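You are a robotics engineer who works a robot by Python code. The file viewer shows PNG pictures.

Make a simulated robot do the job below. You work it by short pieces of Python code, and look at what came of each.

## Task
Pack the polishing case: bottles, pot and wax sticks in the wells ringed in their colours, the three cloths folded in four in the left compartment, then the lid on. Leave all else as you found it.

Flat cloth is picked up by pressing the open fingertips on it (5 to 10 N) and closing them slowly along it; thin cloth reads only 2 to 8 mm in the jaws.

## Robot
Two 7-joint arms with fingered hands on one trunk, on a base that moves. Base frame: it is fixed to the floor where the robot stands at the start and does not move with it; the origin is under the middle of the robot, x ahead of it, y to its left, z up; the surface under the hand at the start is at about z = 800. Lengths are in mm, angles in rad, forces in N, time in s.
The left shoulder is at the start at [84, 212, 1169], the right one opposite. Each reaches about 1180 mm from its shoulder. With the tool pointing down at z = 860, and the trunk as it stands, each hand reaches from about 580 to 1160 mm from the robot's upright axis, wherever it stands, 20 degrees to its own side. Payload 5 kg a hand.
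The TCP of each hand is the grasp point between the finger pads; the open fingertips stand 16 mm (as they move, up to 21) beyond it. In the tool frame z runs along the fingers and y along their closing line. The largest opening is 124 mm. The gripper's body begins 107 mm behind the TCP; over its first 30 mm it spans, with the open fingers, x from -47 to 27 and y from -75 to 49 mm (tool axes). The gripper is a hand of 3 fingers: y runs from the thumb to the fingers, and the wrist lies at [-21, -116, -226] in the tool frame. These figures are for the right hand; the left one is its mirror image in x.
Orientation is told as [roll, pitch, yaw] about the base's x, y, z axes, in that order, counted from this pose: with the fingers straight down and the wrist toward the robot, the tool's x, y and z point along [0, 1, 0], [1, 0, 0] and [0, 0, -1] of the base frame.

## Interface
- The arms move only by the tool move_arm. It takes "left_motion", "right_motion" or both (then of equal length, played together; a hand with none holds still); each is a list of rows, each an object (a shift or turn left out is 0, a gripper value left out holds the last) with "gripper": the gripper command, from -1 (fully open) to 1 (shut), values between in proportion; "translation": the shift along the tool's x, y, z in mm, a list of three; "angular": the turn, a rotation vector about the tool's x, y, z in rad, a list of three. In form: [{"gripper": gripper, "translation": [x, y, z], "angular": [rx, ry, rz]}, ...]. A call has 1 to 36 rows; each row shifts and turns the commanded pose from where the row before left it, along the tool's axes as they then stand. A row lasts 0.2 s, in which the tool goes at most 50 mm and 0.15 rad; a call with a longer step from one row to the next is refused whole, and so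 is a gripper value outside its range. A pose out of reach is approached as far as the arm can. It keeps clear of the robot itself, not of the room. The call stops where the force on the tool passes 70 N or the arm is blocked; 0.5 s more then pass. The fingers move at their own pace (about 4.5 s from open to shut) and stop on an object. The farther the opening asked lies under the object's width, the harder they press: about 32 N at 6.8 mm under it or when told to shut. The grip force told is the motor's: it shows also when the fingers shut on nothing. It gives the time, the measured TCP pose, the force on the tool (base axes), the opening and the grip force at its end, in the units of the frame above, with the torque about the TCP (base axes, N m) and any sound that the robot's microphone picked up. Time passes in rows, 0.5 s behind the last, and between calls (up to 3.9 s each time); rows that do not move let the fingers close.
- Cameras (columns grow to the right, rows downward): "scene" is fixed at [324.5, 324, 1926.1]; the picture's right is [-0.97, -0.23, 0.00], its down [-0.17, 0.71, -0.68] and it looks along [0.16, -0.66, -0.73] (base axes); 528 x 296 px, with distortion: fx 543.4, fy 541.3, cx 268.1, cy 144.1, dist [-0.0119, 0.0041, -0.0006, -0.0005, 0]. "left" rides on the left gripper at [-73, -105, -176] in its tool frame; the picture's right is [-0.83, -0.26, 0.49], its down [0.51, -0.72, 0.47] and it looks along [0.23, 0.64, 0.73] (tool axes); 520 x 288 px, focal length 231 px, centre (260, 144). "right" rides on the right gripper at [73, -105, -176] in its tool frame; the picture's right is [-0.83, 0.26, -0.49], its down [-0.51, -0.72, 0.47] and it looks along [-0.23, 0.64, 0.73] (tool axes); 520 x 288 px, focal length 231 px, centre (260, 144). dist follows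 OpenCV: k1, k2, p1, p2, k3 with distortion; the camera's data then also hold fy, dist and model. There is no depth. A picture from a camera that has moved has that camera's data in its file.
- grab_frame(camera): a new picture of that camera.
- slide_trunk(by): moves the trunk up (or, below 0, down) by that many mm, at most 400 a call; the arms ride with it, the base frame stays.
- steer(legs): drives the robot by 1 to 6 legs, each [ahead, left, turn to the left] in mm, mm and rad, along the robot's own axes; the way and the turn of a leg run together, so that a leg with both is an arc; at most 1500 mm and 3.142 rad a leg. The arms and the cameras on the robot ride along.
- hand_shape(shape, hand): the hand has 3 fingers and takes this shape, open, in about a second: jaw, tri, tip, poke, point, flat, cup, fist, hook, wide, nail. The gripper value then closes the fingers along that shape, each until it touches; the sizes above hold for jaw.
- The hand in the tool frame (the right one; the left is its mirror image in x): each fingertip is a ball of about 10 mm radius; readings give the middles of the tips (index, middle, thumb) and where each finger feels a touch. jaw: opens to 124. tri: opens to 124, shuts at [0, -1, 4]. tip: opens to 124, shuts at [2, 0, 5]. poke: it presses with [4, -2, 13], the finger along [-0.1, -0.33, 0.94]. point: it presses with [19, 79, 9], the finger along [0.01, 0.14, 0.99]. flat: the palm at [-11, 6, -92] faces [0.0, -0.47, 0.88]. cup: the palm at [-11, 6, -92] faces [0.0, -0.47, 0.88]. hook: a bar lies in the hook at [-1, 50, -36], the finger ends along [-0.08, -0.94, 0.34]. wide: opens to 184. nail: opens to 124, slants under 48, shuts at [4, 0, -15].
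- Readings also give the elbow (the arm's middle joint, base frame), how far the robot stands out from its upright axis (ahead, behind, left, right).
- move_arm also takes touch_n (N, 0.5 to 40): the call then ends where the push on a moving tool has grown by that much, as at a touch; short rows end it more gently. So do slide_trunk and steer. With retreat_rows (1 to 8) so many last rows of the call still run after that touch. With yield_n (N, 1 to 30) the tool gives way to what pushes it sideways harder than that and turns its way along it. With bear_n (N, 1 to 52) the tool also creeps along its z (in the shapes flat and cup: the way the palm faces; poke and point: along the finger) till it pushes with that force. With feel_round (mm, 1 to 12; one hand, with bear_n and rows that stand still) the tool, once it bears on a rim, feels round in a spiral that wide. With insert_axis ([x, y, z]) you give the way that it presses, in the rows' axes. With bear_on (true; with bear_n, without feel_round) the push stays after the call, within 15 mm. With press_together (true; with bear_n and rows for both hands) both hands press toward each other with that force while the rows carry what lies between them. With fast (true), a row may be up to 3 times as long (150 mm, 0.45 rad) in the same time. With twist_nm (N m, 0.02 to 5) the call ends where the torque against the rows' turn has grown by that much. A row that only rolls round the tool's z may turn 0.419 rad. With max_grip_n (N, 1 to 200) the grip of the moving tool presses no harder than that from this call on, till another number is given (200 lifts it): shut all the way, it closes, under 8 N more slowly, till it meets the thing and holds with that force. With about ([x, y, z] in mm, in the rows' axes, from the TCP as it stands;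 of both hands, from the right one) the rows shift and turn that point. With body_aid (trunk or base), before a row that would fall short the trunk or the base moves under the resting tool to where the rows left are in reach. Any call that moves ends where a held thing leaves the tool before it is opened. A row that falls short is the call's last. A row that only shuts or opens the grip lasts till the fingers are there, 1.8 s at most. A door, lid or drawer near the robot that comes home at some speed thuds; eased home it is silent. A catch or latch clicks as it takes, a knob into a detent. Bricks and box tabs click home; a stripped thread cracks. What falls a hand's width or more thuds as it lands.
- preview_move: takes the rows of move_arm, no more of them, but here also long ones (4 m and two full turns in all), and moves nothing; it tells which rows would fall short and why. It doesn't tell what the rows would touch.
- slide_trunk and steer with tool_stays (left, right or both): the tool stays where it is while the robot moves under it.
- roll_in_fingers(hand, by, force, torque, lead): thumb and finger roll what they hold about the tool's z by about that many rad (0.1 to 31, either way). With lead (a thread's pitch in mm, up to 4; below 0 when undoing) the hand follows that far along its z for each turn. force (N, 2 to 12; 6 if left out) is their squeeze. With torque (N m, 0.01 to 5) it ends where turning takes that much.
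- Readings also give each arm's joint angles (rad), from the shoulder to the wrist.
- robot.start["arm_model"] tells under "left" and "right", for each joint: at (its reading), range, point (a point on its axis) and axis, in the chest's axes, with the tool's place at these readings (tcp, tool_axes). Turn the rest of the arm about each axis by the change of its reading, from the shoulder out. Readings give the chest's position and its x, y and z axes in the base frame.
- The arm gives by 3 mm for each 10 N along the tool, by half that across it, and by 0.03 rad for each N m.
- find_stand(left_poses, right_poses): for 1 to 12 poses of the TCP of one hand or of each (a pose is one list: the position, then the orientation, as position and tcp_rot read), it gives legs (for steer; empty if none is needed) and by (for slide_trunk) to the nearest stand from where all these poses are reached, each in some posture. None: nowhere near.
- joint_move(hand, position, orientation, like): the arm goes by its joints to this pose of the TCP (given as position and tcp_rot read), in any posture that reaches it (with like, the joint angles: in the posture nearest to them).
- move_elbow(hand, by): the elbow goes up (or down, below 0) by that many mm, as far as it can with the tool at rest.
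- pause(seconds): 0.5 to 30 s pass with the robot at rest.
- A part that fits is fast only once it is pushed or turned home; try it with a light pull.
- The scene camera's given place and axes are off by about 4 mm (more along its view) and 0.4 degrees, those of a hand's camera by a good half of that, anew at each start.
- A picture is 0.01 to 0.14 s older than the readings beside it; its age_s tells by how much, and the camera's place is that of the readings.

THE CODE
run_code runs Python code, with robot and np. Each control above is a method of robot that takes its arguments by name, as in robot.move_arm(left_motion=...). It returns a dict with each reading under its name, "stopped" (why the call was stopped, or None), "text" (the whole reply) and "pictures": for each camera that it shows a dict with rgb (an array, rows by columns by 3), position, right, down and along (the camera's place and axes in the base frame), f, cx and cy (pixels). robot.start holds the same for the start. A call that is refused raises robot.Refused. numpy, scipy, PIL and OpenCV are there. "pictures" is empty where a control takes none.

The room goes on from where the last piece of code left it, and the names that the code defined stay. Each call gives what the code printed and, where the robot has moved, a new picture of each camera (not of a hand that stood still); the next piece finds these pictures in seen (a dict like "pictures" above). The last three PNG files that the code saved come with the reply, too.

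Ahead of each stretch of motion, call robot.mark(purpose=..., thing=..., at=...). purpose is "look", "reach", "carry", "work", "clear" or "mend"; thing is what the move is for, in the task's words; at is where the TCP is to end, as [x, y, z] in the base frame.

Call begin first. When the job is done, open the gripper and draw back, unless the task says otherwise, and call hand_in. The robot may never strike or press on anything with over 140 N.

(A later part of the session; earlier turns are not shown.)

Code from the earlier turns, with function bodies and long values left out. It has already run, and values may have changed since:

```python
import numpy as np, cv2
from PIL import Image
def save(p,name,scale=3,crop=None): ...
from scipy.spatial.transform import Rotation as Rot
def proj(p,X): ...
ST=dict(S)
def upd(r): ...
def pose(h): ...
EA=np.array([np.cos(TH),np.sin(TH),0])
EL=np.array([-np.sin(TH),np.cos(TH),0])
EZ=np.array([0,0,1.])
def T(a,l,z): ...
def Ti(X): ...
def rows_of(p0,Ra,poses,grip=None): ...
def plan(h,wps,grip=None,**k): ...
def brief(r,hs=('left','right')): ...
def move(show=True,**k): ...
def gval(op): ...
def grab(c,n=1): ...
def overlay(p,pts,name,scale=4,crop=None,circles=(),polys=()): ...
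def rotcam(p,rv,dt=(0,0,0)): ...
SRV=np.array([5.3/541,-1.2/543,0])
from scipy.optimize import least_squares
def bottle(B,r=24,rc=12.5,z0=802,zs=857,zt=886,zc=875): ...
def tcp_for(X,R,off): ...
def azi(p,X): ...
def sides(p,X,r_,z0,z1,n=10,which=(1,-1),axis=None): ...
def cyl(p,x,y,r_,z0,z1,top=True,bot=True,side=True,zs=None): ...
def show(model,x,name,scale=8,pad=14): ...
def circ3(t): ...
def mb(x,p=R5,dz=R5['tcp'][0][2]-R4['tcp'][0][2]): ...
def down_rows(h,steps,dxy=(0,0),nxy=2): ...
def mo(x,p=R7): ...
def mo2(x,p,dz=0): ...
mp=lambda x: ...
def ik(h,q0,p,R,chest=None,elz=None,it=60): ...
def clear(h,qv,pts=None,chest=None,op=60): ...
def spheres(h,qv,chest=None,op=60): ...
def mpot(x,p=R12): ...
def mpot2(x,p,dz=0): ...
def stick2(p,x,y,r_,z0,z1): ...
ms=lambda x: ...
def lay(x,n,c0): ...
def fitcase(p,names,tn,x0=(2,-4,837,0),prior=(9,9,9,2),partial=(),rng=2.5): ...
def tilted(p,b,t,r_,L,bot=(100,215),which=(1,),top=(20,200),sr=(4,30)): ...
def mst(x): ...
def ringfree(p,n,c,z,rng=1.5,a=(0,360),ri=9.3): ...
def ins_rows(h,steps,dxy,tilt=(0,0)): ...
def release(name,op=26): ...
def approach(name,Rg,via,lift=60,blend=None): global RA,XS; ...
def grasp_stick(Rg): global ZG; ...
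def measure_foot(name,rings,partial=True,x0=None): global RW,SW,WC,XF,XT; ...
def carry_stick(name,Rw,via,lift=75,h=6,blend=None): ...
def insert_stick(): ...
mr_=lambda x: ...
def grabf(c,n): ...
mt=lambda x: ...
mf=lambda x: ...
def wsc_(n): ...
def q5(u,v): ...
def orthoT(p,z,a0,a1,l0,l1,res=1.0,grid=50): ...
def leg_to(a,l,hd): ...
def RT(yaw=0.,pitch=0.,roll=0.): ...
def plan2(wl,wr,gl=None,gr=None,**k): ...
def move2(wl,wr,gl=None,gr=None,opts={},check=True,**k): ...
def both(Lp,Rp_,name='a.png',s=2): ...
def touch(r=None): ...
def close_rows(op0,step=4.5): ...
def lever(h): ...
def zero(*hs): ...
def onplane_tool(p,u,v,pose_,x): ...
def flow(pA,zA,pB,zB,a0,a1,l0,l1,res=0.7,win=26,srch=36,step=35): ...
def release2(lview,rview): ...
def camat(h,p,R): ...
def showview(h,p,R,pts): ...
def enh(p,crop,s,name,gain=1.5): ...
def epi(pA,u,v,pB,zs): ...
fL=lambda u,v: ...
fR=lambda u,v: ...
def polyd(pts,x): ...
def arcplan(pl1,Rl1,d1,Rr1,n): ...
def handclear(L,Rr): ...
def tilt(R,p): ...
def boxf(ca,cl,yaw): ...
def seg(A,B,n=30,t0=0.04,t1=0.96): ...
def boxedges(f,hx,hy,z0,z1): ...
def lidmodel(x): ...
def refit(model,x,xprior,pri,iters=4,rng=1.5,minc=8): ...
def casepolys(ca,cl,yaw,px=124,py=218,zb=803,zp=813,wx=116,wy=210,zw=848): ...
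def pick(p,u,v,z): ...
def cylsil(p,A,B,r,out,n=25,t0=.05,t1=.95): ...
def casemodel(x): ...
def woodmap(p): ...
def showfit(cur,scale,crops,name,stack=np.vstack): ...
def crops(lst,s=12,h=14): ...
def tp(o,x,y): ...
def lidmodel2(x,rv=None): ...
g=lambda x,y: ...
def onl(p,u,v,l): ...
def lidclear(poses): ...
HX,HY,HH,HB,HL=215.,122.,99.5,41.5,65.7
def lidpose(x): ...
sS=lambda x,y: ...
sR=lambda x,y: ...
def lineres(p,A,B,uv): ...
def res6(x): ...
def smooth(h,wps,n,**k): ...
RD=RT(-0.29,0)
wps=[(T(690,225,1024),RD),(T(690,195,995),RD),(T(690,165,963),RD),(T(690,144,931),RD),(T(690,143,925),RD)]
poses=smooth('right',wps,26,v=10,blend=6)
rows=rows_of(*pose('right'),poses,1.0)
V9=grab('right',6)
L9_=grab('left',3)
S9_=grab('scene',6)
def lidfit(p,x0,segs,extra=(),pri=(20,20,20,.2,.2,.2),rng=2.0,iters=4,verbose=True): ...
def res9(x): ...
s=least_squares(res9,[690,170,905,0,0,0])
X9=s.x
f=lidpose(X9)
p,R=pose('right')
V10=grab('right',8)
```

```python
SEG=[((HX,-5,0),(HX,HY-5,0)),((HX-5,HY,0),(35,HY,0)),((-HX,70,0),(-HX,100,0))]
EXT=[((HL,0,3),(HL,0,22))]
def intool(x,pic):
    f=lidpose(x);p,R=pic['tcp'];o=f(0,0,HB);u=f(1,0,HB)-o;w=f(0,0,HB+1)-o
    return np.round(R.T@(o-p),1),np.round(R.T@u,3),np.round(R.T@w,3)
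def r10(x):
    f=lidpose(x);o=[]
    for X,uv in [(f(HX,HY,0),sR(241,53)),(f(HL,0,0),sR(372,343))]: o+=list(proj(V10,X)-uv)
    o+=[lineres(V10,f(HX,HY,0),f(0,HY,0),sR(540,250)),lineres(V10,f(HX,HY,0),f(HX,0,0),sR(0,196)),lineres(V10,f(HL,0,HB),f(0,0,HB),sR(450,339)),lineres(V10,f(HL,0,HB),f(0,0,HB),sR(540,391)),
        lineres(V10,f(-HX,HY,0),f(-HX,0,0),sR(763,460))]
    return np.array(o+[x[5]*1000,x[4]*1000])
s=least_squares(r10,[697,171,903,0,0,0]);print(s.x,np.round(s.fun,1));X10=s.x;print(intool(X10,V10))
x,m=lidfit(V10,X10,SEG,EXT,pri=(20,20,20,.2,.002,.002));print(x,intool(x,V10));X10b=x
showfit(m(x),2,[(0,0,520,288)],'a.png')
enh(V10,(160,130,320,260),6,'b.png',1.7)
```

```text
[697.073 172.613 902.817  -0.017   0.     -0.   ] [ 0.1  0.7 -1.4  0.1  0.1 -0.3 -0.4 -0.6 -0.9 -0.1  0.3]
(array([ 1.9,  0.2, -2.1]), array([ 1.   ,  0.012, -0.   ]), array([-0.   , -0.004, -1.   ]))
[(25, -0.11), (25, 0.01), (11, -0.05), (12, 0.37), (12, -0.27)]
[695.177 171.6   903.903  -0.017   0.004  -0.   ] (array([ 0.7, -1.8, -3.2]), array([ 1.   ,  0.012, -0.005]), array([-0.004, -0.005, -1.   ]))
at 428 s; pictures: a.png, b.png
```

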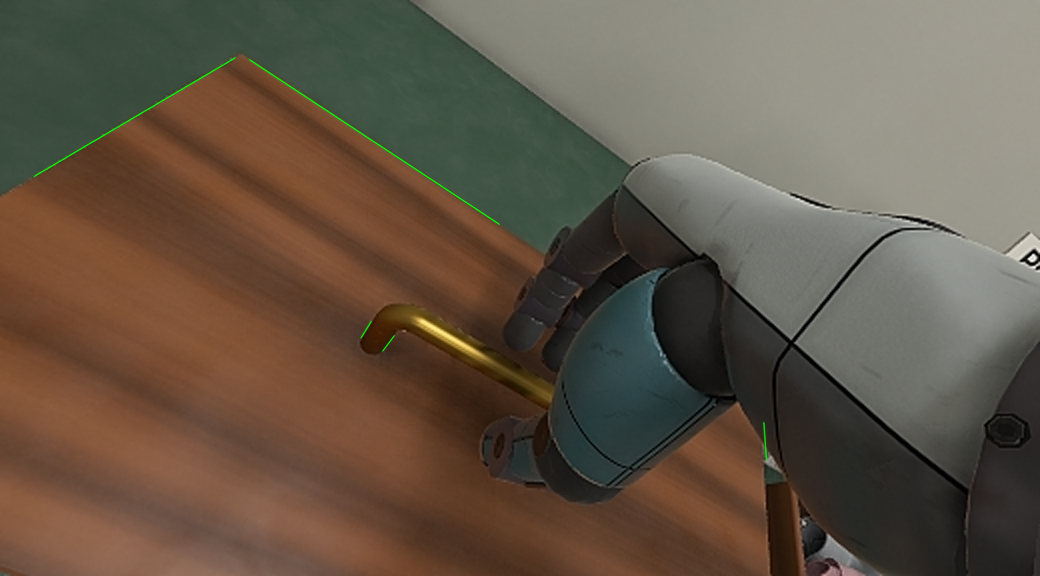

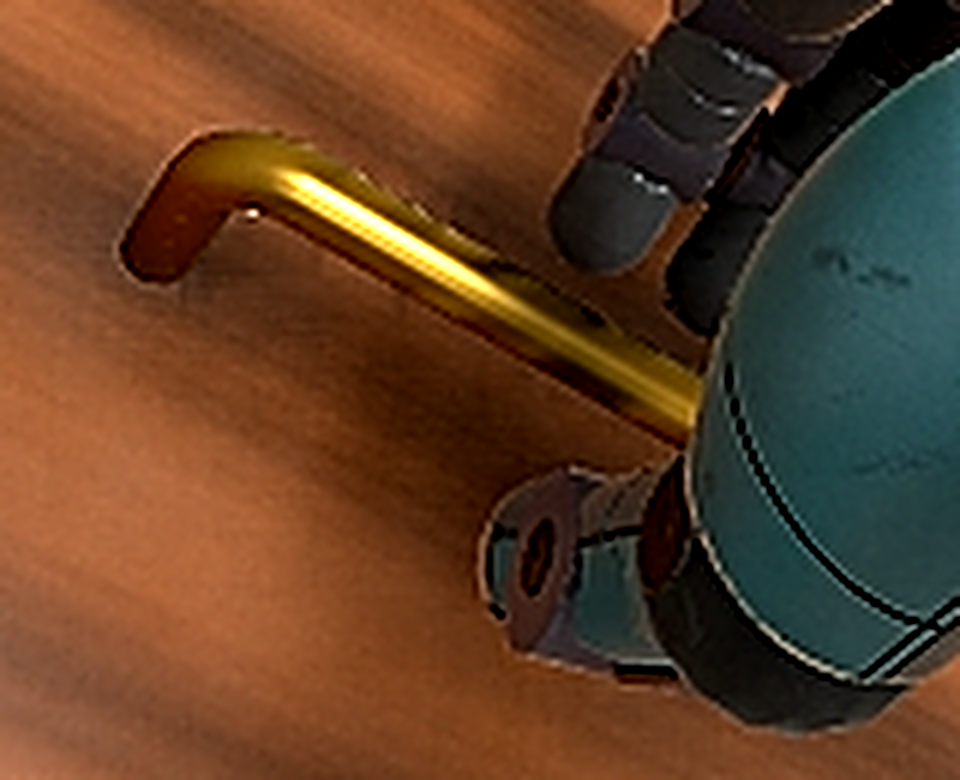

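```python
GO=gval(3.5)
RG2=RT(-0.015,0)
rows=plan('right',[(T(696.5,171.5,943.5),RG2)],GO,n=2,ease=False)+[dict(gripper=GO)]*2
r=move(right_motion=rows);touch()
V11=grab('right',6);enh(V11,(160,130,320,260),6,'b.png',1.7)
```

```text
t 429.5 stopped: None
  right [717.6, -23.5, 943.3] T [697.187 171.56  943.3  ] [0.0, -0.002, -0.283] F [0.4, 0.1, 0.3] M [0.01, -0.03, -0.03] open 6.7 grip 14.5 elbow [254.8, -261.0, 1289.0]
   left_fingertips: [[-7.5, 39.0, 4.8], [15.0, 40.7, 5.2], [0.0, -40.9, 2.7]]
   right_fingertips: [[8.0, 12.8, 5.3], [-14.5, 12.2, 5.2], [-0.2, -15.1, 3.3]]
   right_touch: [[9.0, 4.8, 3.3], [-15.8, 3.8, 2.0], [0.3, -6.4, 1.9]]
at 430 s; pictures: scene, right, b.png
```

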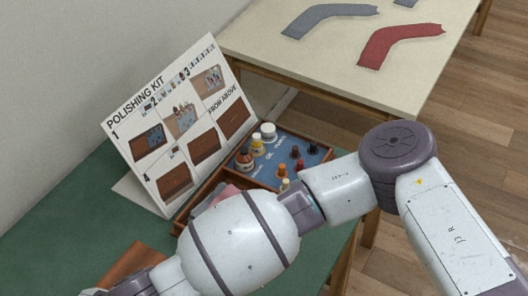

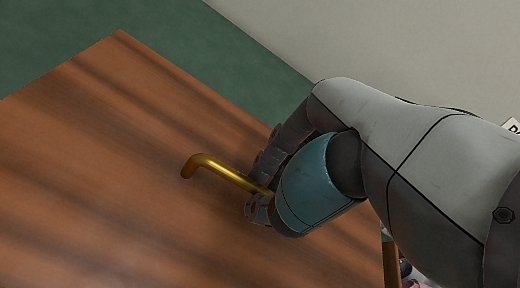

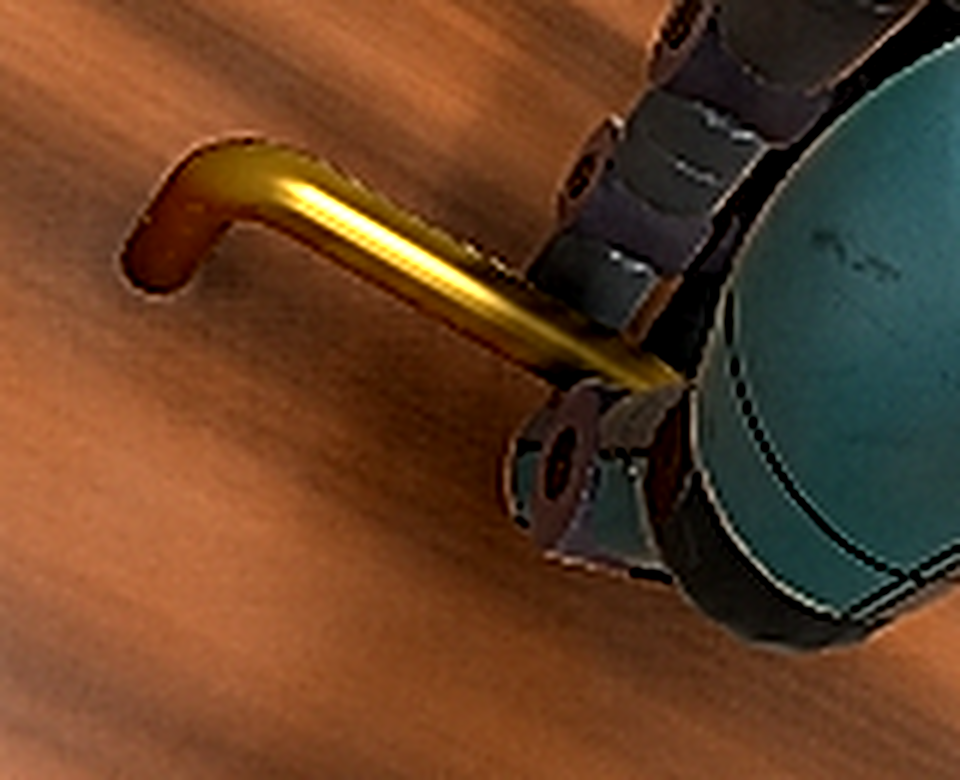

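```python
robot.mark(purpose='carry',thing='lid',at=[float(x) for x in T(681,-356,954)])
p,R=pose('right')
r=move(right_motion=rows_of(p,R,smooth('right',[(p+np.array([0,0,22.]),RG2)],7),GO));touch()
V12=grab('right',3)
r=upd(robot.pause(seconds=2.0));brief(r,['right']);touch(r)
V13=grab('right',3)
SEG=[((HX,-5,0),(HX,HY-5,0)),((HX-5,HY,0),(35,HY,0)),((-HX,60,0),(-HX,92,0))]
EXT=[((HL,0,3),(HL,0,22)),((45,0,HB),(25,0,HB))]
def lidcorner(p):
    # subpixel lines of the two edges at the far-left corner
    pass
def start_from(pic,ref,xref):
    f=lidpose(xref);p0,R0_=ref['tcp'];p1,R1=pic['tcp'];M=R1@R0_.T
    o=p1+M@(f(0,0,0)-p0);B=np.stack([EA,EL,EZ],1);Rl=B.T@M@B@Rot.from_euler('ZXY',xref[3:6]).as_matrix()
    return np.r_[Ti(o),Rot.from_matrix(Rl).as_euler('ZXY')]
for pic in (V11,V12,V13):
    x,m=lidfit(pic,start_from(pic,V10,X10b),SEG,EXT[:1],pri=(2,2,2,.05,.05,.05),rng=3.0);print(x,intool(x,pic))
Image.fromarray(np.vstack([cv2.resize(p['rgb'][10:260,0:420],None,fx=2,fy=2,interpolation=cv2.INTER_CUBIC) for p in (V11,V13)])).save('a.png')
```

```text
t 431.2 stopped: None
  right [717.6, -23.4, 965.4] T [697.16  171.656 965.4  ] [-0.002, -0.002, -0.292] F [0.1, 0.3, -6.7] M [-0.06, 0.01, -0.03] open 6.9 grip 16.4 elbow [252.0, -263.1, 1297.0]
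   left_fingertips: [[-7.5, 39.0, 4.8], [15.0, 40.7, 5.2], [0.0, -40.9, 2.7]]
   right_fingertips: [[8.1, 11.4, 5.3], [-15.4, 12.4, 3.3], [-0.2, -15.1, 3.3]]
   right_touch: [[8.0, 4.2, 2.6], [-15.0, 6.4, 1.9], [0.4, -6.9, 1.4]]
t 433.2 stopped: None
  right [717.6, -23.5, 965.5] T [697.187 171.56  965.5  ] [-0.002, -0.002, -0.292] F [0.3, 0.1, -6.8] M [-0.02, 0.01, -0.02] open 6.7 grip 15.2 elbow [252.0, -263.1, 1297.0]
   left_fingertips: [[-7.5, 39.0, 4.8], [15.0, 40.7, 5.2], [0.0, -40.9, 2.7]]
   right_fingertips: [[8.1, 11.4, 5.3], [-15.4, 12.4, 3.3], [-0.2, -15.1, 3.3]]
   right_touch: [[9.0, 4.8, 3.1], [-14.8, 5.6, 2.5], [0.3, -7.2, 2.3]]
[(25, -0.11), (25, -0.0), (24, -0.19), (12, 0.41), (12, -0.36)]
[695.425 171.775 902.377  -0.017   0.009  -0.004] (array([-0.2, -1.9, -0.6]), array([ 1.   ,  0.008, -0.009]), array([-0.009, -0.002, -1.   ]))
[(25, -0.01), (25, -0.02), (20, 0.16), (12, 0.29), (12, -0.4)]
[696.356 170.543 925.156  -0.001  -0.007   0.014] (array([-0.9, -0.2, -1.2]), array([ 1.   , -0.017,  0.004]), array([ 0.005,  0.016, -1.   ]))
[(25, 0.01), (25, 0.01), (20, 0.16), (12, 0.32), (12, -0.36)]
[696.611 170.393 925.602   0.013  -0.005   0.015] (array([-0.9,  0.1, -1.6]), array([ 1.   , -0.031,  0.003]), array([ 0.004,  0.017, -1.   ]))
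at 433 s; pictures: scene, right, a.png
```

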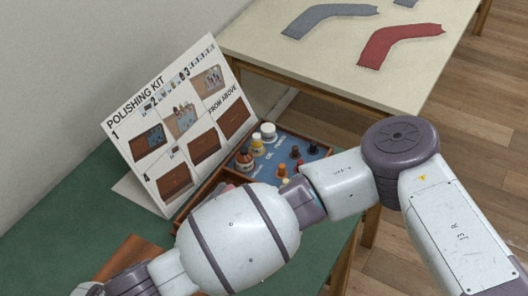

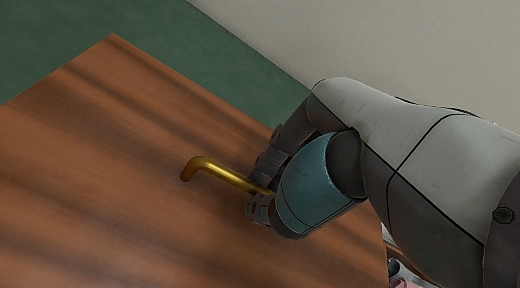

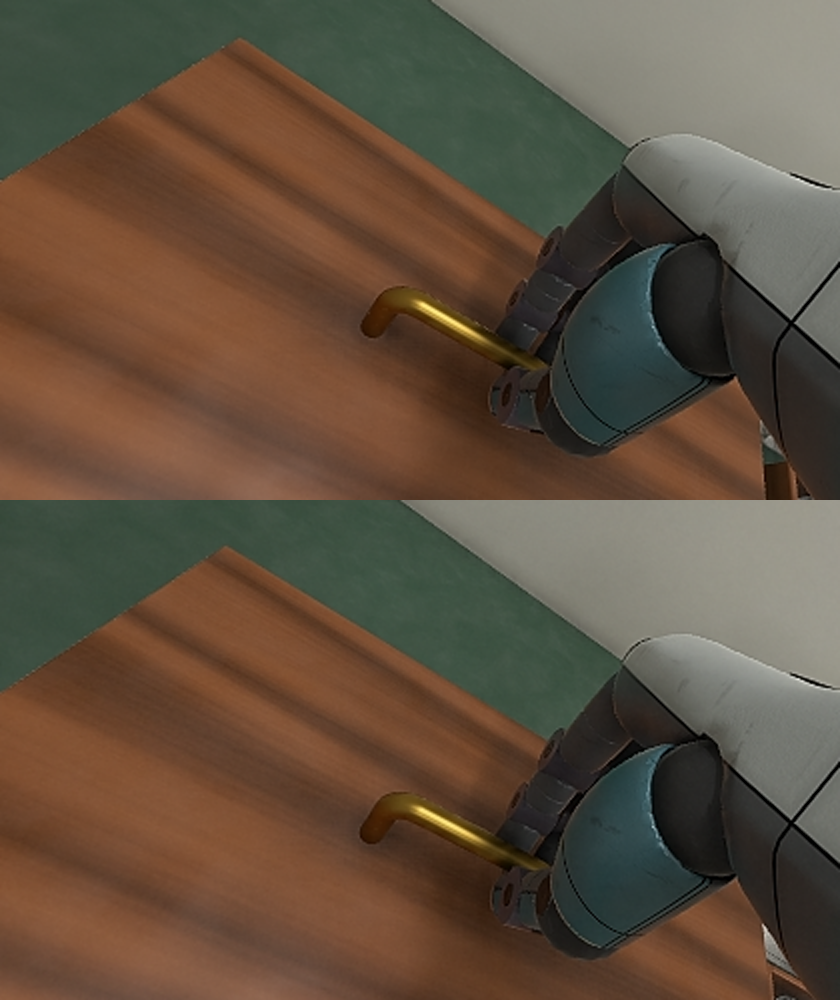

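```python
r=upd(robot.pause(seconds=1.5));brief(r,['right']);touch(r)
V14=grab('right',3)
xprev=x
x,m=lidfit(V14,start_from(V14,V13,xprev),SEG,EXT[:1],pri=(2,2,2,.05,.05,.05),rng=3.0);print(x,intool(x,V14));X14=x
```

```text
t 434.7 stopped: None
  right [717.6, -23.5, 965.5] T [697.187 171.56  965.5  ] [-0.002, -0.002, -0.292] F [-0.1, 0.1, -6.6] M [-0.03, -0.03, -0.01] open 7.1 grip 16.8 elbow [252.0, -263.1, 1297.0]
   left_fingertips: [[-7.5, 39.0, 4.8], [15.0, 40.7, 5.2], [0.0, -40.9, 2.7]]
   right_fingertips: [[8.1, 11.4, 5.3], [-15.4, 12.4, 3.3], [-0.2, -15.1, 3.3]]
   right_touch: [[8.3, 4.3, 3.3], [-14.8, 4.9, 2.2], [0.1, -7.3, 1.6]]
[(25, 0.09), (25, 0.01), (18, 0.07), (12, 0.34), (12, -0.38)]
[696.241 170.526 925.33    0.009  -0.005   0.012] (array([-0.8, -0.4, -1.3]), array([ 1.   , -0.027,  0.003]), array([ 0.003,  0.014, -1.   ]))
at 435 s; pictures: scene
```

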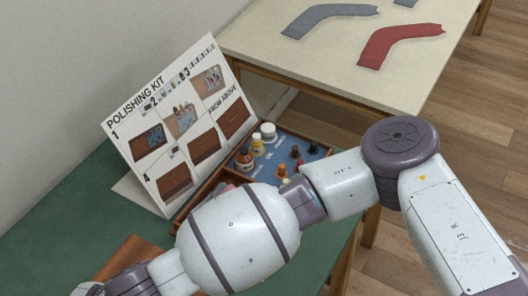

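```python
RF=RT(-0.041,0)
wps=[(T(692,130,1060),RT(-0.02)),(T(684,-120,1090),RF),(T(682,-356,1080),RF)]
poses=smooth('right',wps,34,v=25,blend=[50,100])
print(lidclear(poses))
rows=rows_of(*pose('right'),poses,GO)
print(max(np.linalg.norm(x['translation']) for x in rows));pv=robot.preview_move(right_motion=rows)['text'];print(pv)
if 'every row' in pv:
    r=move(right_motion=rows);touch()
    V15=grab('right',3);S15=grab('scene',10)
    save(V15,'a.png',2);save(S15,'b.png',4,crop=(130,50,410,296))
```

```text
[(127, None, 571), (127, None, 571), (126, None, 571), (126, None, 571), (124, None, 570), (122, None, 570), (120, None, 569), (117, None, 568), (115, None, 568), (110, None, 566), (104, None, 565), (95, None, 564), (86, 925, 562), (86, 928, 561), (88, 932, 559), (90, 936, 557), (91, 940, 556), (92, 942, 554), (93, 944, 553), (92, 944, 553), (91, 944, 552), (90, 943, 552), (89, 942, 552), (87, 941, 551), (86, 940, 551), (85, 939, 551), (85, 939, 551), (84, 938, 551), (84, 938, 551), (83, 938, 551), (83, 938, 551), (83, 938, 551), (83, 938, 551), (83, 938, 551)]
35.48897663282051
every row is in reach
right fingertips at the last pose, as now bent (base frame): [[574.0, -523.0, 1076.0], [568.0, -545.0, 1077.0], [547.0, -523.0, 1078.0]]
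t 442.2 stopped: None
  right [561.1, -527.5, 1080.3] T [ 682.908 -355.986 1080.3  ] [-0.002, -0.004, -0.314] F [0.2, 0.1, -5.9] M [-0.06, 0.09, -0.04] open 6.3 grip 13.6 elbow [54.1, -307.1, 1360.9]
   left_fingertips: [[-7.5, 39.0, 4.8], [15.0, 40.7, 5.2], [0.0, -40.9, 2.7]]
   right_fingertips: [[9.4, 11.1, 4.8], [-15.9, 13.4, 5.2], [0.7, -15.1, 3.4]]
   right_touch: [[8.6, 3.7, 2.9], [-16.2, 4.8, 2.8], [0.7, -6.4, 1.9]]
at 442 s; pictures: scene, right, a.png, b.png
```

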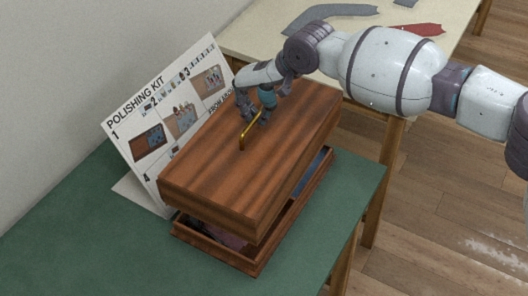

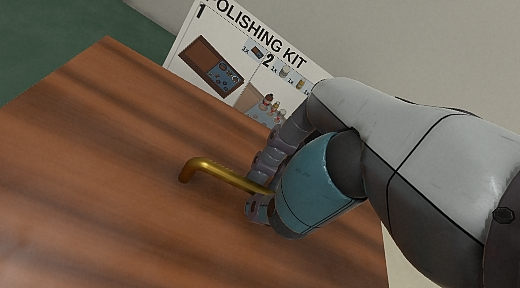

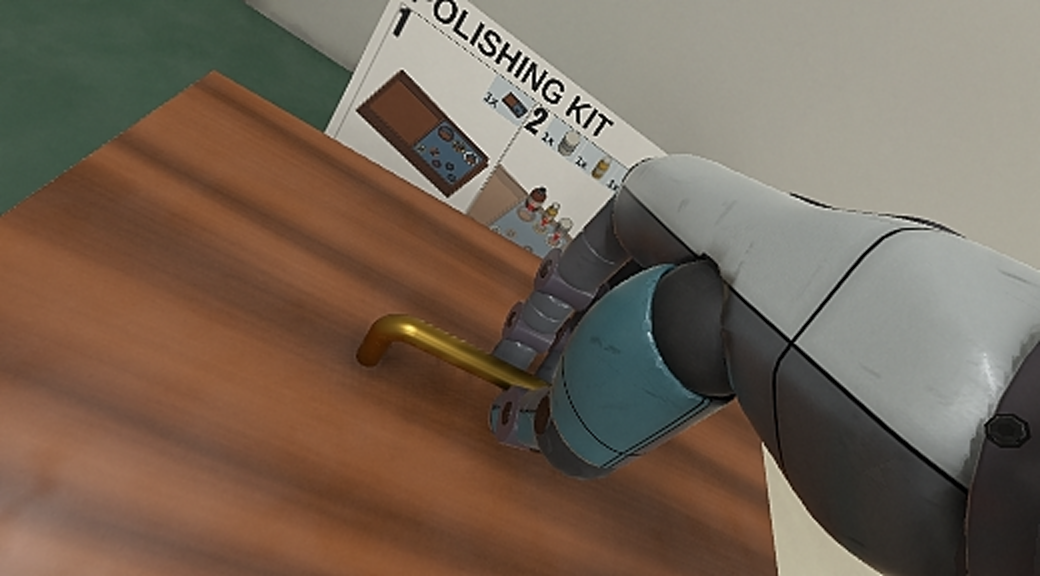

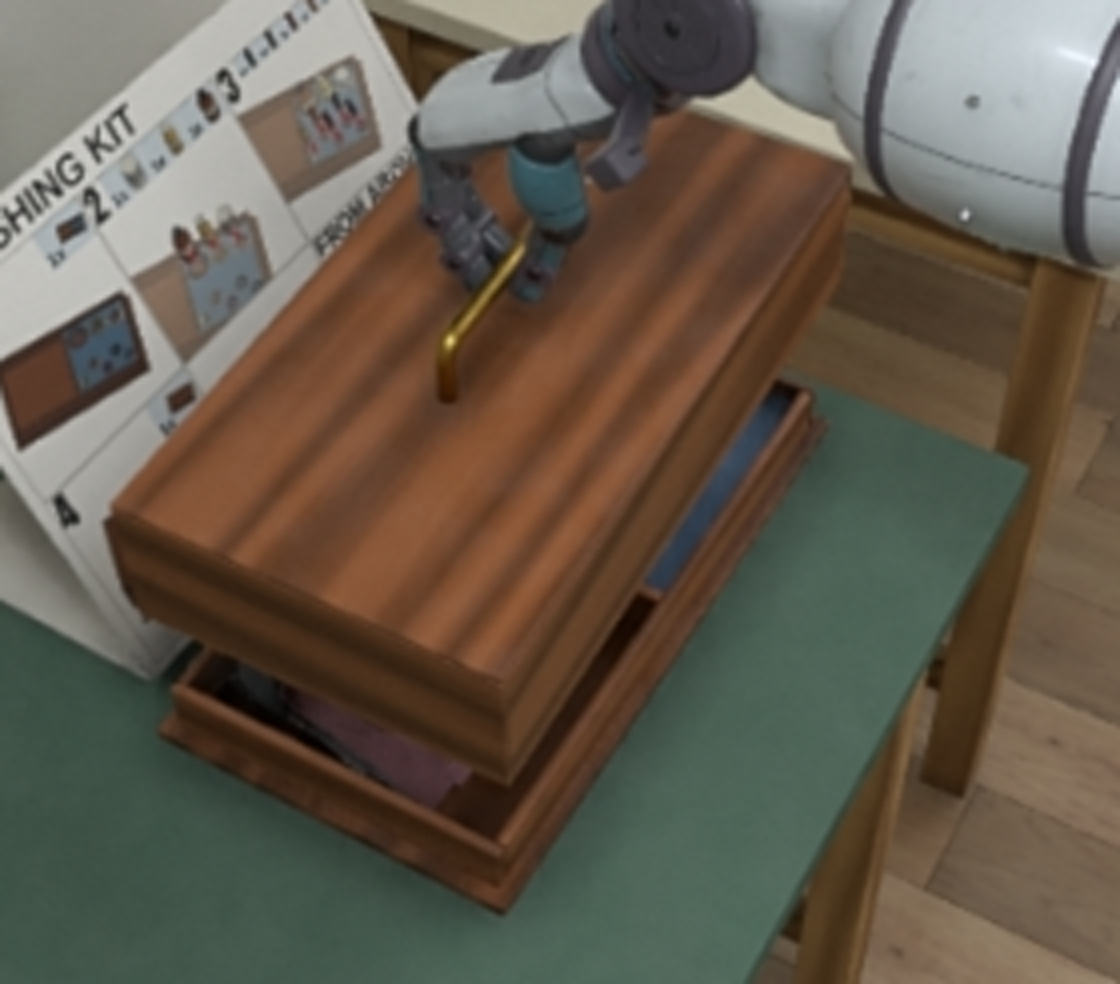

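```python
SEG=[((HX,-5,0),(HX,HY-5,0)),((HX-5,HY,0),(35,HY,0)),((-HX,25,0),(-HX,92,0))]
V15=grab('right',3);S15=grab('scene',12)
x,m=lidfit(V15,start_from(V15,V14,X14),SEG,EXT[:1],pri=(2,2,2,.05,.05,.05),rng=5.0,iters=3)
x,m=lidfit(V15,x,SEG,EXT[:1],pri=(2,2,2,.05,.05,.05),rng=1.5);print(x,intool(x,V15));X15=x
def lidwire(x):
    f=lidpose(x);c=[(HX,HY),(HX,-HY),(-HX,-HY),(-HX,HY),(HX,HY)]
    return [np.array([f(u,v,0) for u,v in c]),np.array([f(u,v,-HH) for u,v in c[:3]])]+[np.array([f(u,v,0),f(u,v,-HH)]) for u,v in c[:3]]+[np.array([f(HL,0,0),f(HL,0,HB),f(-HL,0,HB)])]
def casewire(c,zb=802.5):
    f=lidpose([c[0],c[1],zb,c[2],0,0]);k=[(HX,HY),(HX,-HY),(-HX,-HY)]
    return [np.array([f(u,v,w) for u,v in k]) for w in (0,10)]
overlay(rotcam(S15,SRV),[],'a.png',5,(145,60,355,290),polys=lidwire(X15)+casewire((682.6,-353.5,-0.012)));
save(S15,'b.png',5,crop=(145,60,355,290))
```

```text
[(25, -0.03), (25, 0.1), (22, 0.08), (12, 0.14), (12, -0.28)]
[(25, 0.13), (25, 0.01), (18, 0.09), (12, 0.32), (12, -0.43)]
[ 683.151 -356.343 1039.611    0.017   -0.016    0.018] (array([ 0.3,  1. , -0.8]), array([ 0.998, -0.057,  0.013]), array([ 0.014,  0.021, -1.   ]))
at 442 s; pictures: a.png, b.png
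```

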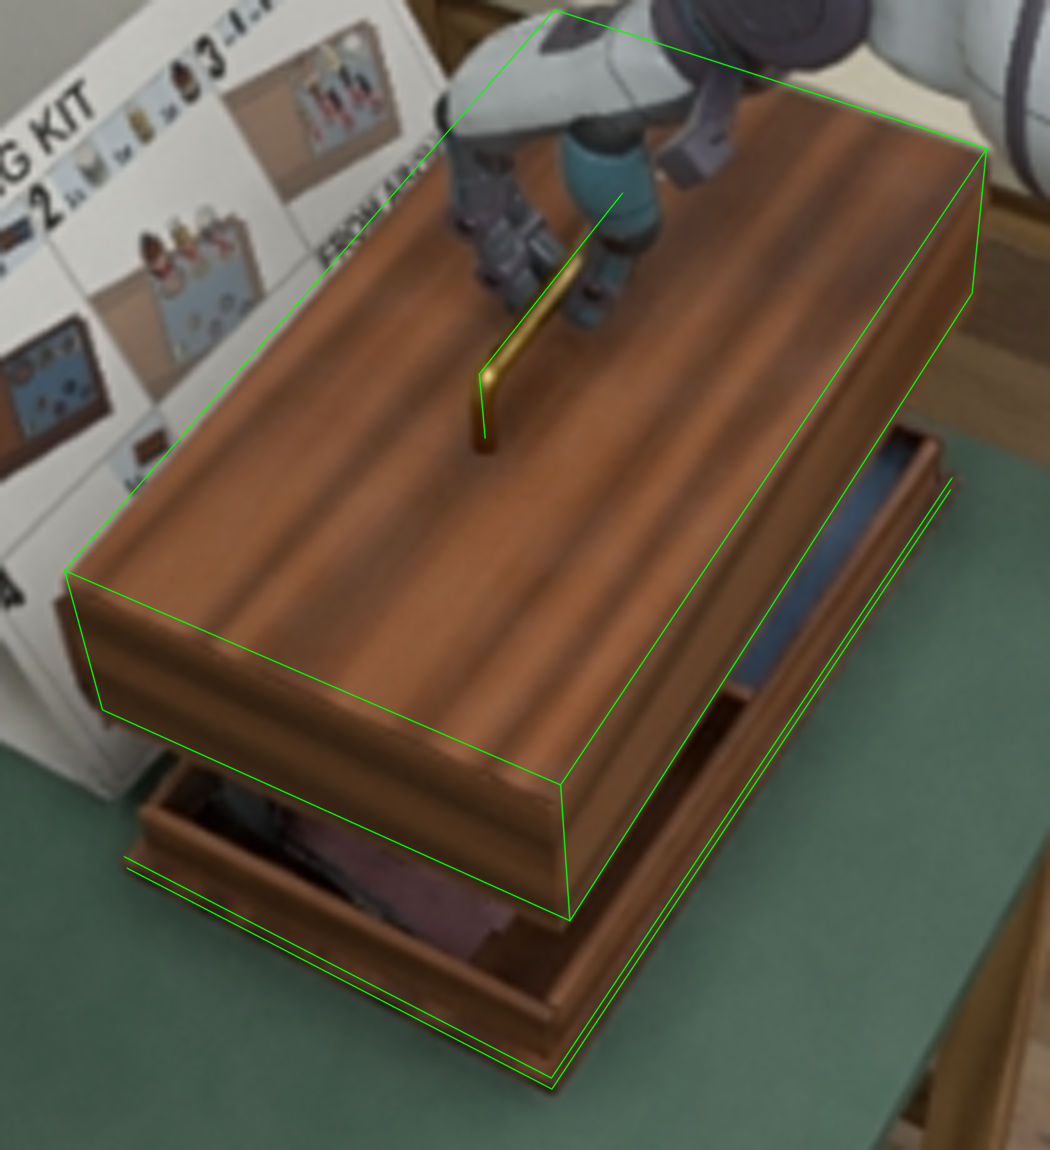

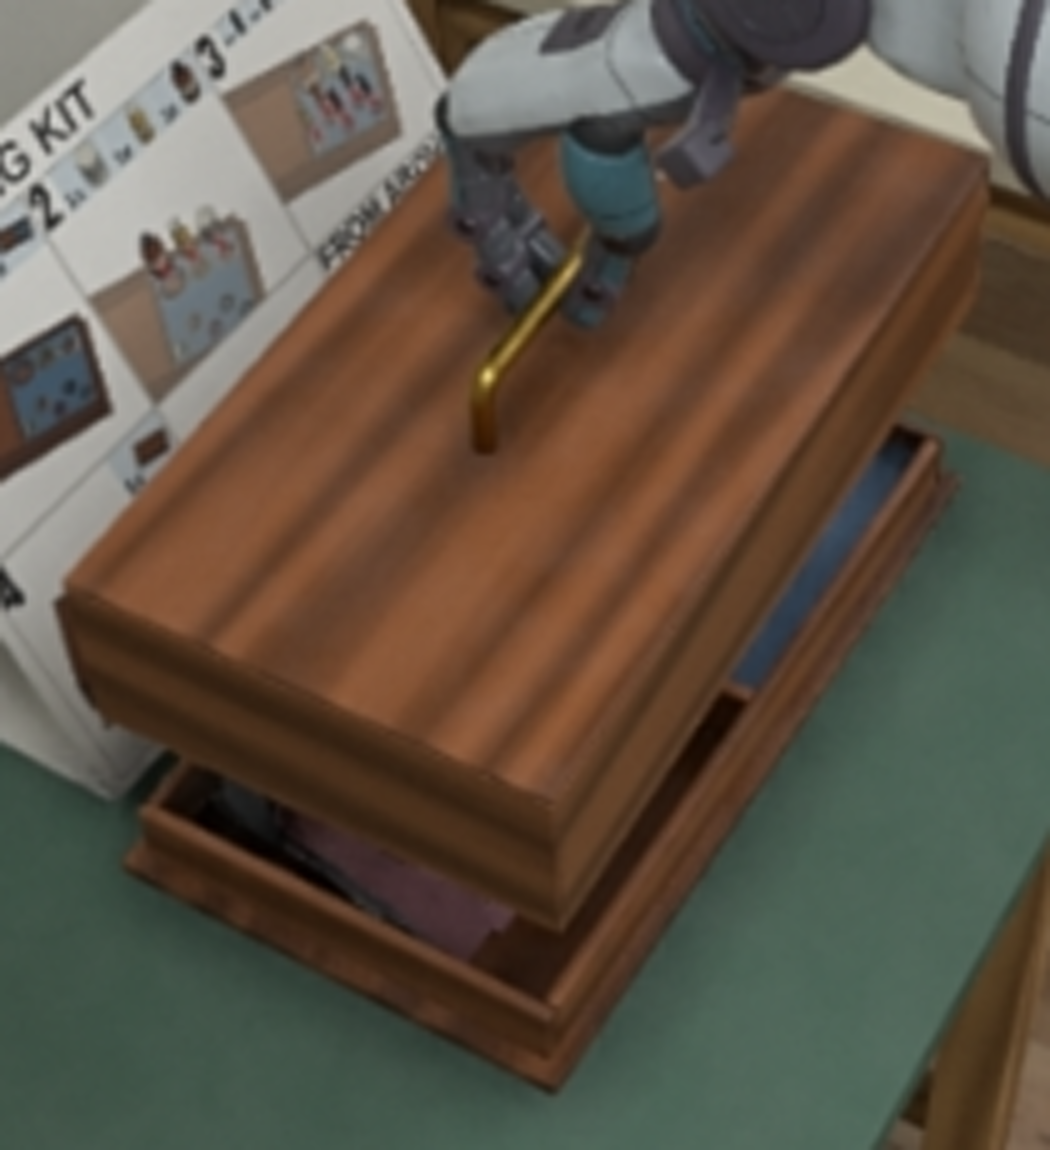

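```python
s5=lambda x,y:np.array([145+(x+.5)/5-.5,60+(y+.5)/5-.5])
ZB=801.
def scenefit(S,xl0,dz,pk=None,segs=None,caseseg=None,verbose=True,tiltprior=(0.,0.),ts=0.01):
    # unknowns: lid(6) case(3) camera rotation(3) hx hy
    def parts(x):
        Sc=rotcam(S,x[9:12]);return Sc,lidpose(x[:6]),lidpose([x[6],x[7],ZB,x[8],0,0]),x[12],x[13]
    xp=np.r_[xl0[0],xl0[1],ZB+HH+dz,xl0[3],tiltprior[0],tiltprior[1],682,-354,-0.012,0.007,0,0,215,122]
    pri=np.r_[30,30,1.0,.2,ts,ts,30,30,.2,.005,.005,.005,2,2]
    x=xp.copy()
    if pk is not None:
        def res(x):
            Sc,f,g,hx,hy=parts(x);o=[]
            for k,(su,sv,w),uv in pk: o+=list(proj(Sc,(f if k=='l' else g)(su*hx,sv*hy,w))-uv)
            return np.r_[o,(x-xp)/pri*0.3]
        s=least_squares(res,x,x_scale=np.minimum(pri,2));x=s.x
        if verbose: print('picks',x,np.round(s.fun[:-14],1))
    def mdl(x):
        Sc,f,g,hx,hy=parts(x);o=[]
        for k,A,B in segs:
            F=f if k=='l' else g;o.append((Sc,seg(F(A[0]*hx,A[1]*hy,A[2]),F(B[0]*hx,B[1]*hy,B[2]),25,0,1)))
        return o
    x=refit(mdl,x,xp,pri,iters=4,rng=1.3,minc=5)
    fl=lidpose(x[:6]);g=lidpose([x[6],x[7],ZB,x[8],0,0])
    print('edges',x);print('lid bottom - case: a,l',Ti(fl(0,0,-HH)-g(0,0,0)),'yaw',round(x[3]-x[8],4),'tilts',x[4:6])
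    return x,mdl
pk=[('l',(1,1,0),s5(62,583)),('l',(1,-1,0),s5(553,803)),('l',(-1,-1,0),s5(990,160)),('l',(1,-1,-HH),s5(562,931)),('l',(1,1,-HH),s5(103,722)),('l',(-1,-1,-HH),s5(978,298)),
    ('c',(1,1,10),s5(121,860)),('c',(1,-1,0),s5(553,1095)),('c',(-1,-1,10),s5(964,484))]
segs=[('l',(.97,1,0),(-.35,1,0)),('l',(-1,-.95,0),(-1,-.15,0)),('l',(1,.95,-HH),(1,-.7,-HH)),('l',(.9,-1,-HH),(-.95,-1,-HH)),('l',(-1,-1,-10),(-1,-1,-HH+10)),('l',(1,.9,0),(1,-.9,0)),
      ('c',(1,.95,0),(1,-.95,0)),('c',(.95,-1,0),(-.95,-1,0))]
XS,m=scenefit(S15,X15,137.2,pk,segs,tiltprior=X15[4:6]-[0.009,-0.004])
showfit(m(XS),5,[(145,60,355,290)],'a.png')
```

```text
picks [ 685.14  -359.51  1036.21     0.004   -0.028    0.019  683.057 -359.377   -0.025    0.014   -0.002    0.002  216.851  122.624] [-0.2  0.1 -0.1 -0.3  0.2 -0.6  0.5  0.7 -0.4 -0.4 -0.   0.3  0.9 -0.2 -0.4  0.2 -0.5  0.2]
[(21, -0.04), (25, 0.18), (18, 0.05), (18, 0.17), (25, 0.13), (25, 0.02), (25, 0.04), (25, 0.08)]
edges [ 674.364 -351.966 1037.786    0.011   -0.022    0.005  670.838 -351.34    -0.014    0.006    0.001   -0.001  217.896  120.441]
lid bottom - case: a,l [  3.028  -2.782 137.311] yaw 0.0243 tilts [-0.022  0.005]
at 442 s; pictures: a.png
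```

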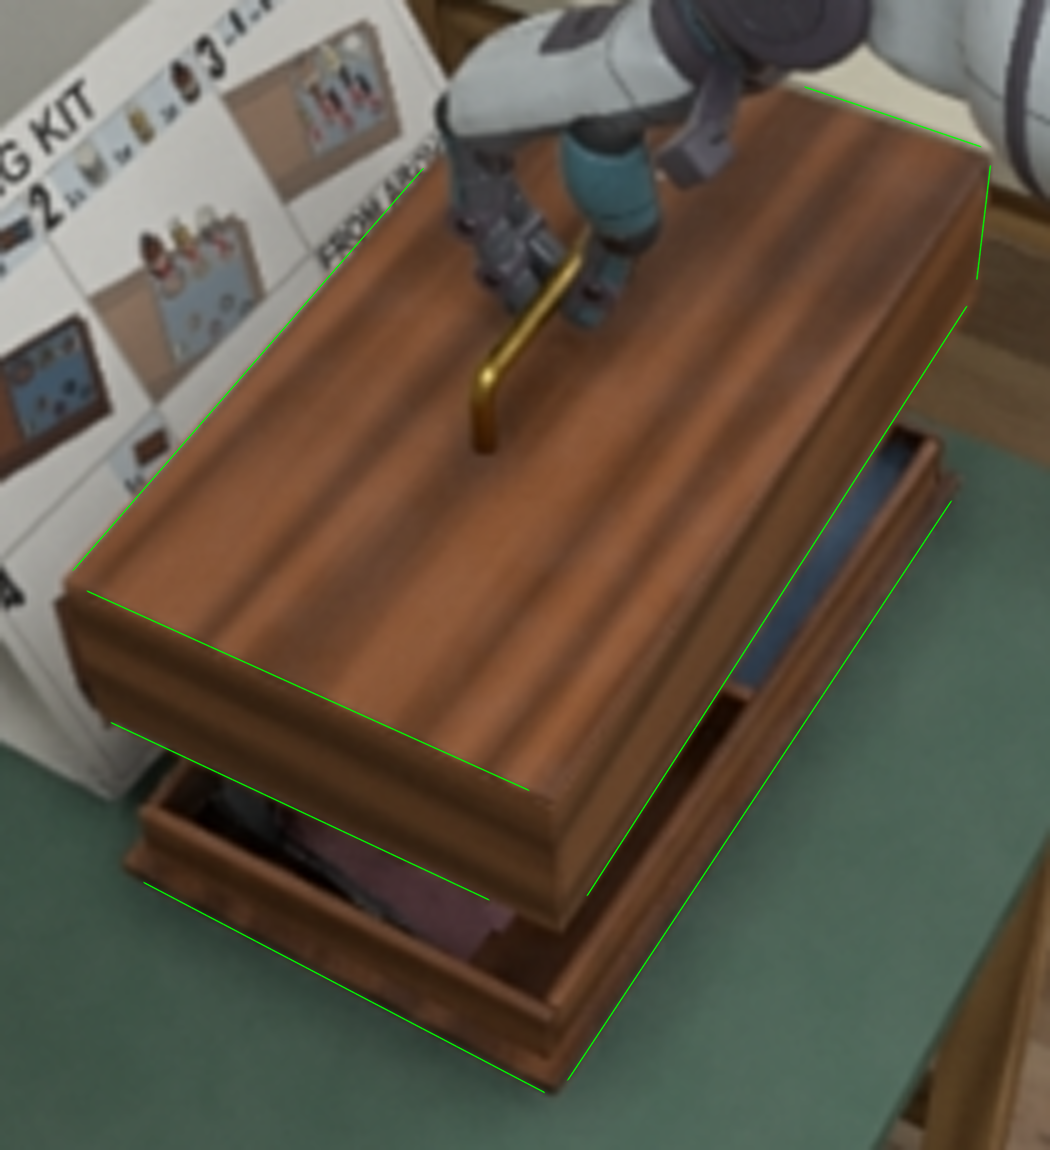

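```python
RF=RT(-0.069,0,0.015)
poses=smooth('right',[(T(681.3,-355,1050),RF),(T(681.3,-355,1006),RF)],14,v=25,blend=10)
r=move(right_motion=rows_of(*pose('right'),poses,GO));touch()
V16=grab('right',3);S16_=grab('scene',12)
x,m=lidfit(V16,start_from(V16,V15,X15),SEG,EXT[:1],pri=(2,2,2,.05,.05,.05),rng=4.0,iters=3)
x,m=lidfit(V16,x,SEG,EXT[:1],pri=(2,2,2,.05,.05,.05),rng=1.5);print(x,intool(x,V16));X16=x
save(S16_,'b.png',5,crop=(145,60,355,290))
```

```text
t 445.2 stopped: None
  right [559.4, -524.9, 1005.9] T [ 680.568 -353.943 1005.9  ] [0.014, 0.007, -0.342] F [-0.1, 0.5, -6.3] M [-0.1, 0.0, -0.06] open 6.3 grip 13.2 elbow [67.0, -306.0, 1346.9]
   left_fingertips: [[-7.5, 39.0, 4.8], [15.0, 40.7, 5.2], [0.0, -40.9, 2.7]]
   right_fingertips: [[9.4, 11.1, 4.8], [-15.9, 13.4, 5.2], [0.7, -15.1, 3.4]]
   right_touch: [[8.2, 4.0, 2.6], [-15.9, 5.0, 1.9], [1.5, -7.5, 1.3]]
[(25, 0.1), (25, -0.01), (22, 0.06), (12, 0.09), (12, -0.35)]
[(25, -0.04), (24, -0.01), (20, 0.06), (12, 0.31), (12, -0.3)]
[ 679.643 -353.462  965.312   -0.018    0.009    0.019] (array([ 0.1, -0.1, -0.9]), array([ 0.999, -0.05 ,  0.005]), array([ 0.006,  0.013, -1.   ]))
at 445 s; pictures: scene, right, b.png
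```

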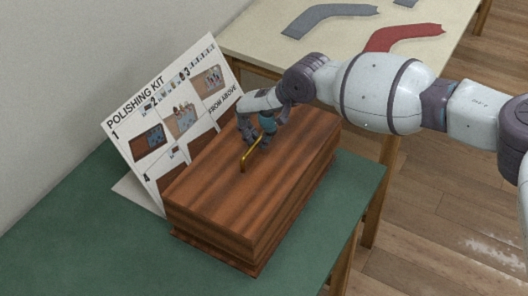

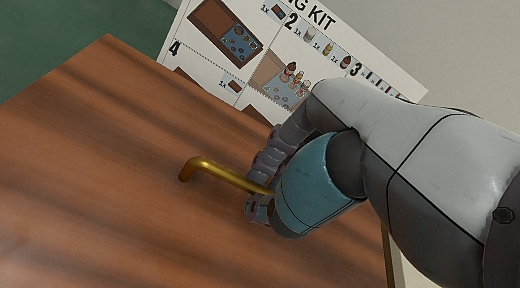

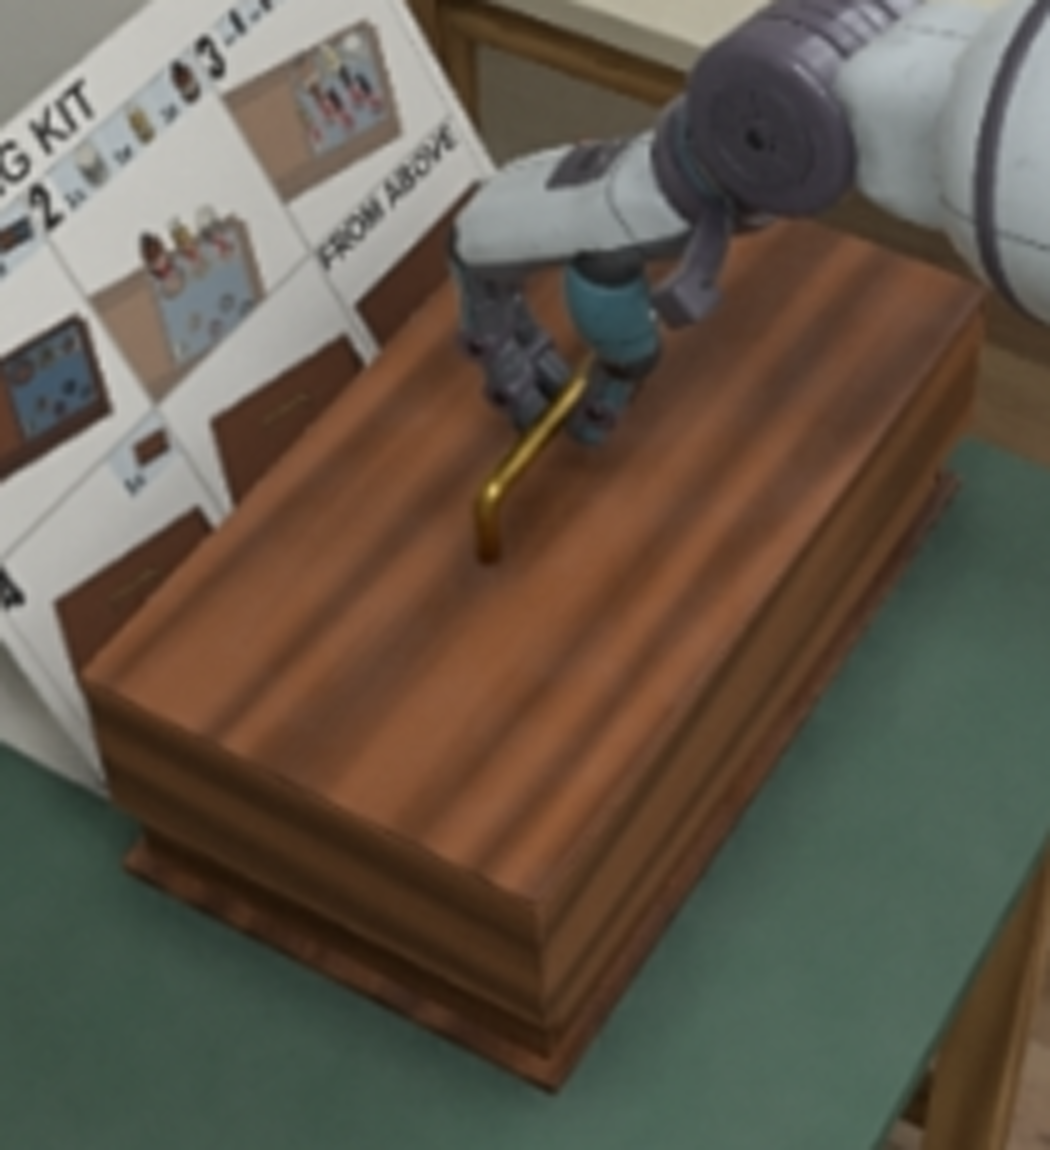

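```python
S16_=grab('scene',24)
pk=[('l',(1,1,0),s5(82,677)),('l',(1,-1,0),s5(540,903)),('l',(-1,-1,0),s5(986,288)),('l',(1,-1,-HH),s5(548,1030)),('l',(1,1,-HH),s5(108,798)),('l',(-1,-1,-HH),s5(972,420)),
    ('c',(1,1,10),s5(121,860)),('c',(1,-1,0),s5(553,1095)),('c',(-1,-1,10),s5(964,484))]
segs=[('l',(.97,1,0),(-.35,1,0)),('l',(-1,-.95,0),(-1,.1,0)),('l',(1,.95,-HH),(1,-.9,-HH)),('l',(-.75,-1,-HH),(-.97,-1,-HH)),('l',(-1,-1,-10),(-1,-1,-HH+10)),('l',(1,.9,0),(1,-.9,0)),('l',(1,1,-8),(1,1,-HH+8)),
      ('c',(1,.95,0),(1,-.95,0)),('c',(.95,-1,0),(-.95,-1,0))]
XS,m=scenefit(S16_,X16,62.9,pk,segs,tiltprior=X16[4:6]-[0.009,-0.004])
fl=lidpose(X16);print('by hand camera',Ti(fl(0,0,-HH))-[682.4,-353.5,803],X16[3]+0.012)
showfit(m(XS),5,[(145,60,355,290)],'a.png')
Image.fromarray(crops([(S16_,170,224),(S16_,255,268),(S16_,334,148),(S16_,164,200)],s=11,h=16)).save('b.png')
```

```text
picks [ 679.878 -355.569  962.277   -0.025   -0.003    0.01   679.735 -357.224   -0.024    0.012   -0.001    0.001  216.638  122.763] [-0.9 -0.9  0.2  0.3  0.3 -0.2  0.  -0.2  0.4  0.7 -0.1  0.1  0.7 -0.3 -0.3  0.3 -0.5  0.1]
[(25, 0.04), (21, 0.18), (25, 0.06), (25, 0.06), (24, 0.16), (25, -0.07), (25, -0.07), (25, 0.04), (24, 0.04)]
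edges [ 673.227 -346.003  963.551   -0.028    0.006    0.025  672.76  -348.895   -0.014    0.006   -0.      -0.     215.804  120.823]
lid bottom - case: a,l [-2.015  3.601 63.085] yaw -0.0137 tilts [0.006 0.025]
by hand camera [-4.672  0.997 62.835] -0.005923799938153198
at 445 s; pictures: a.png, b.png
```

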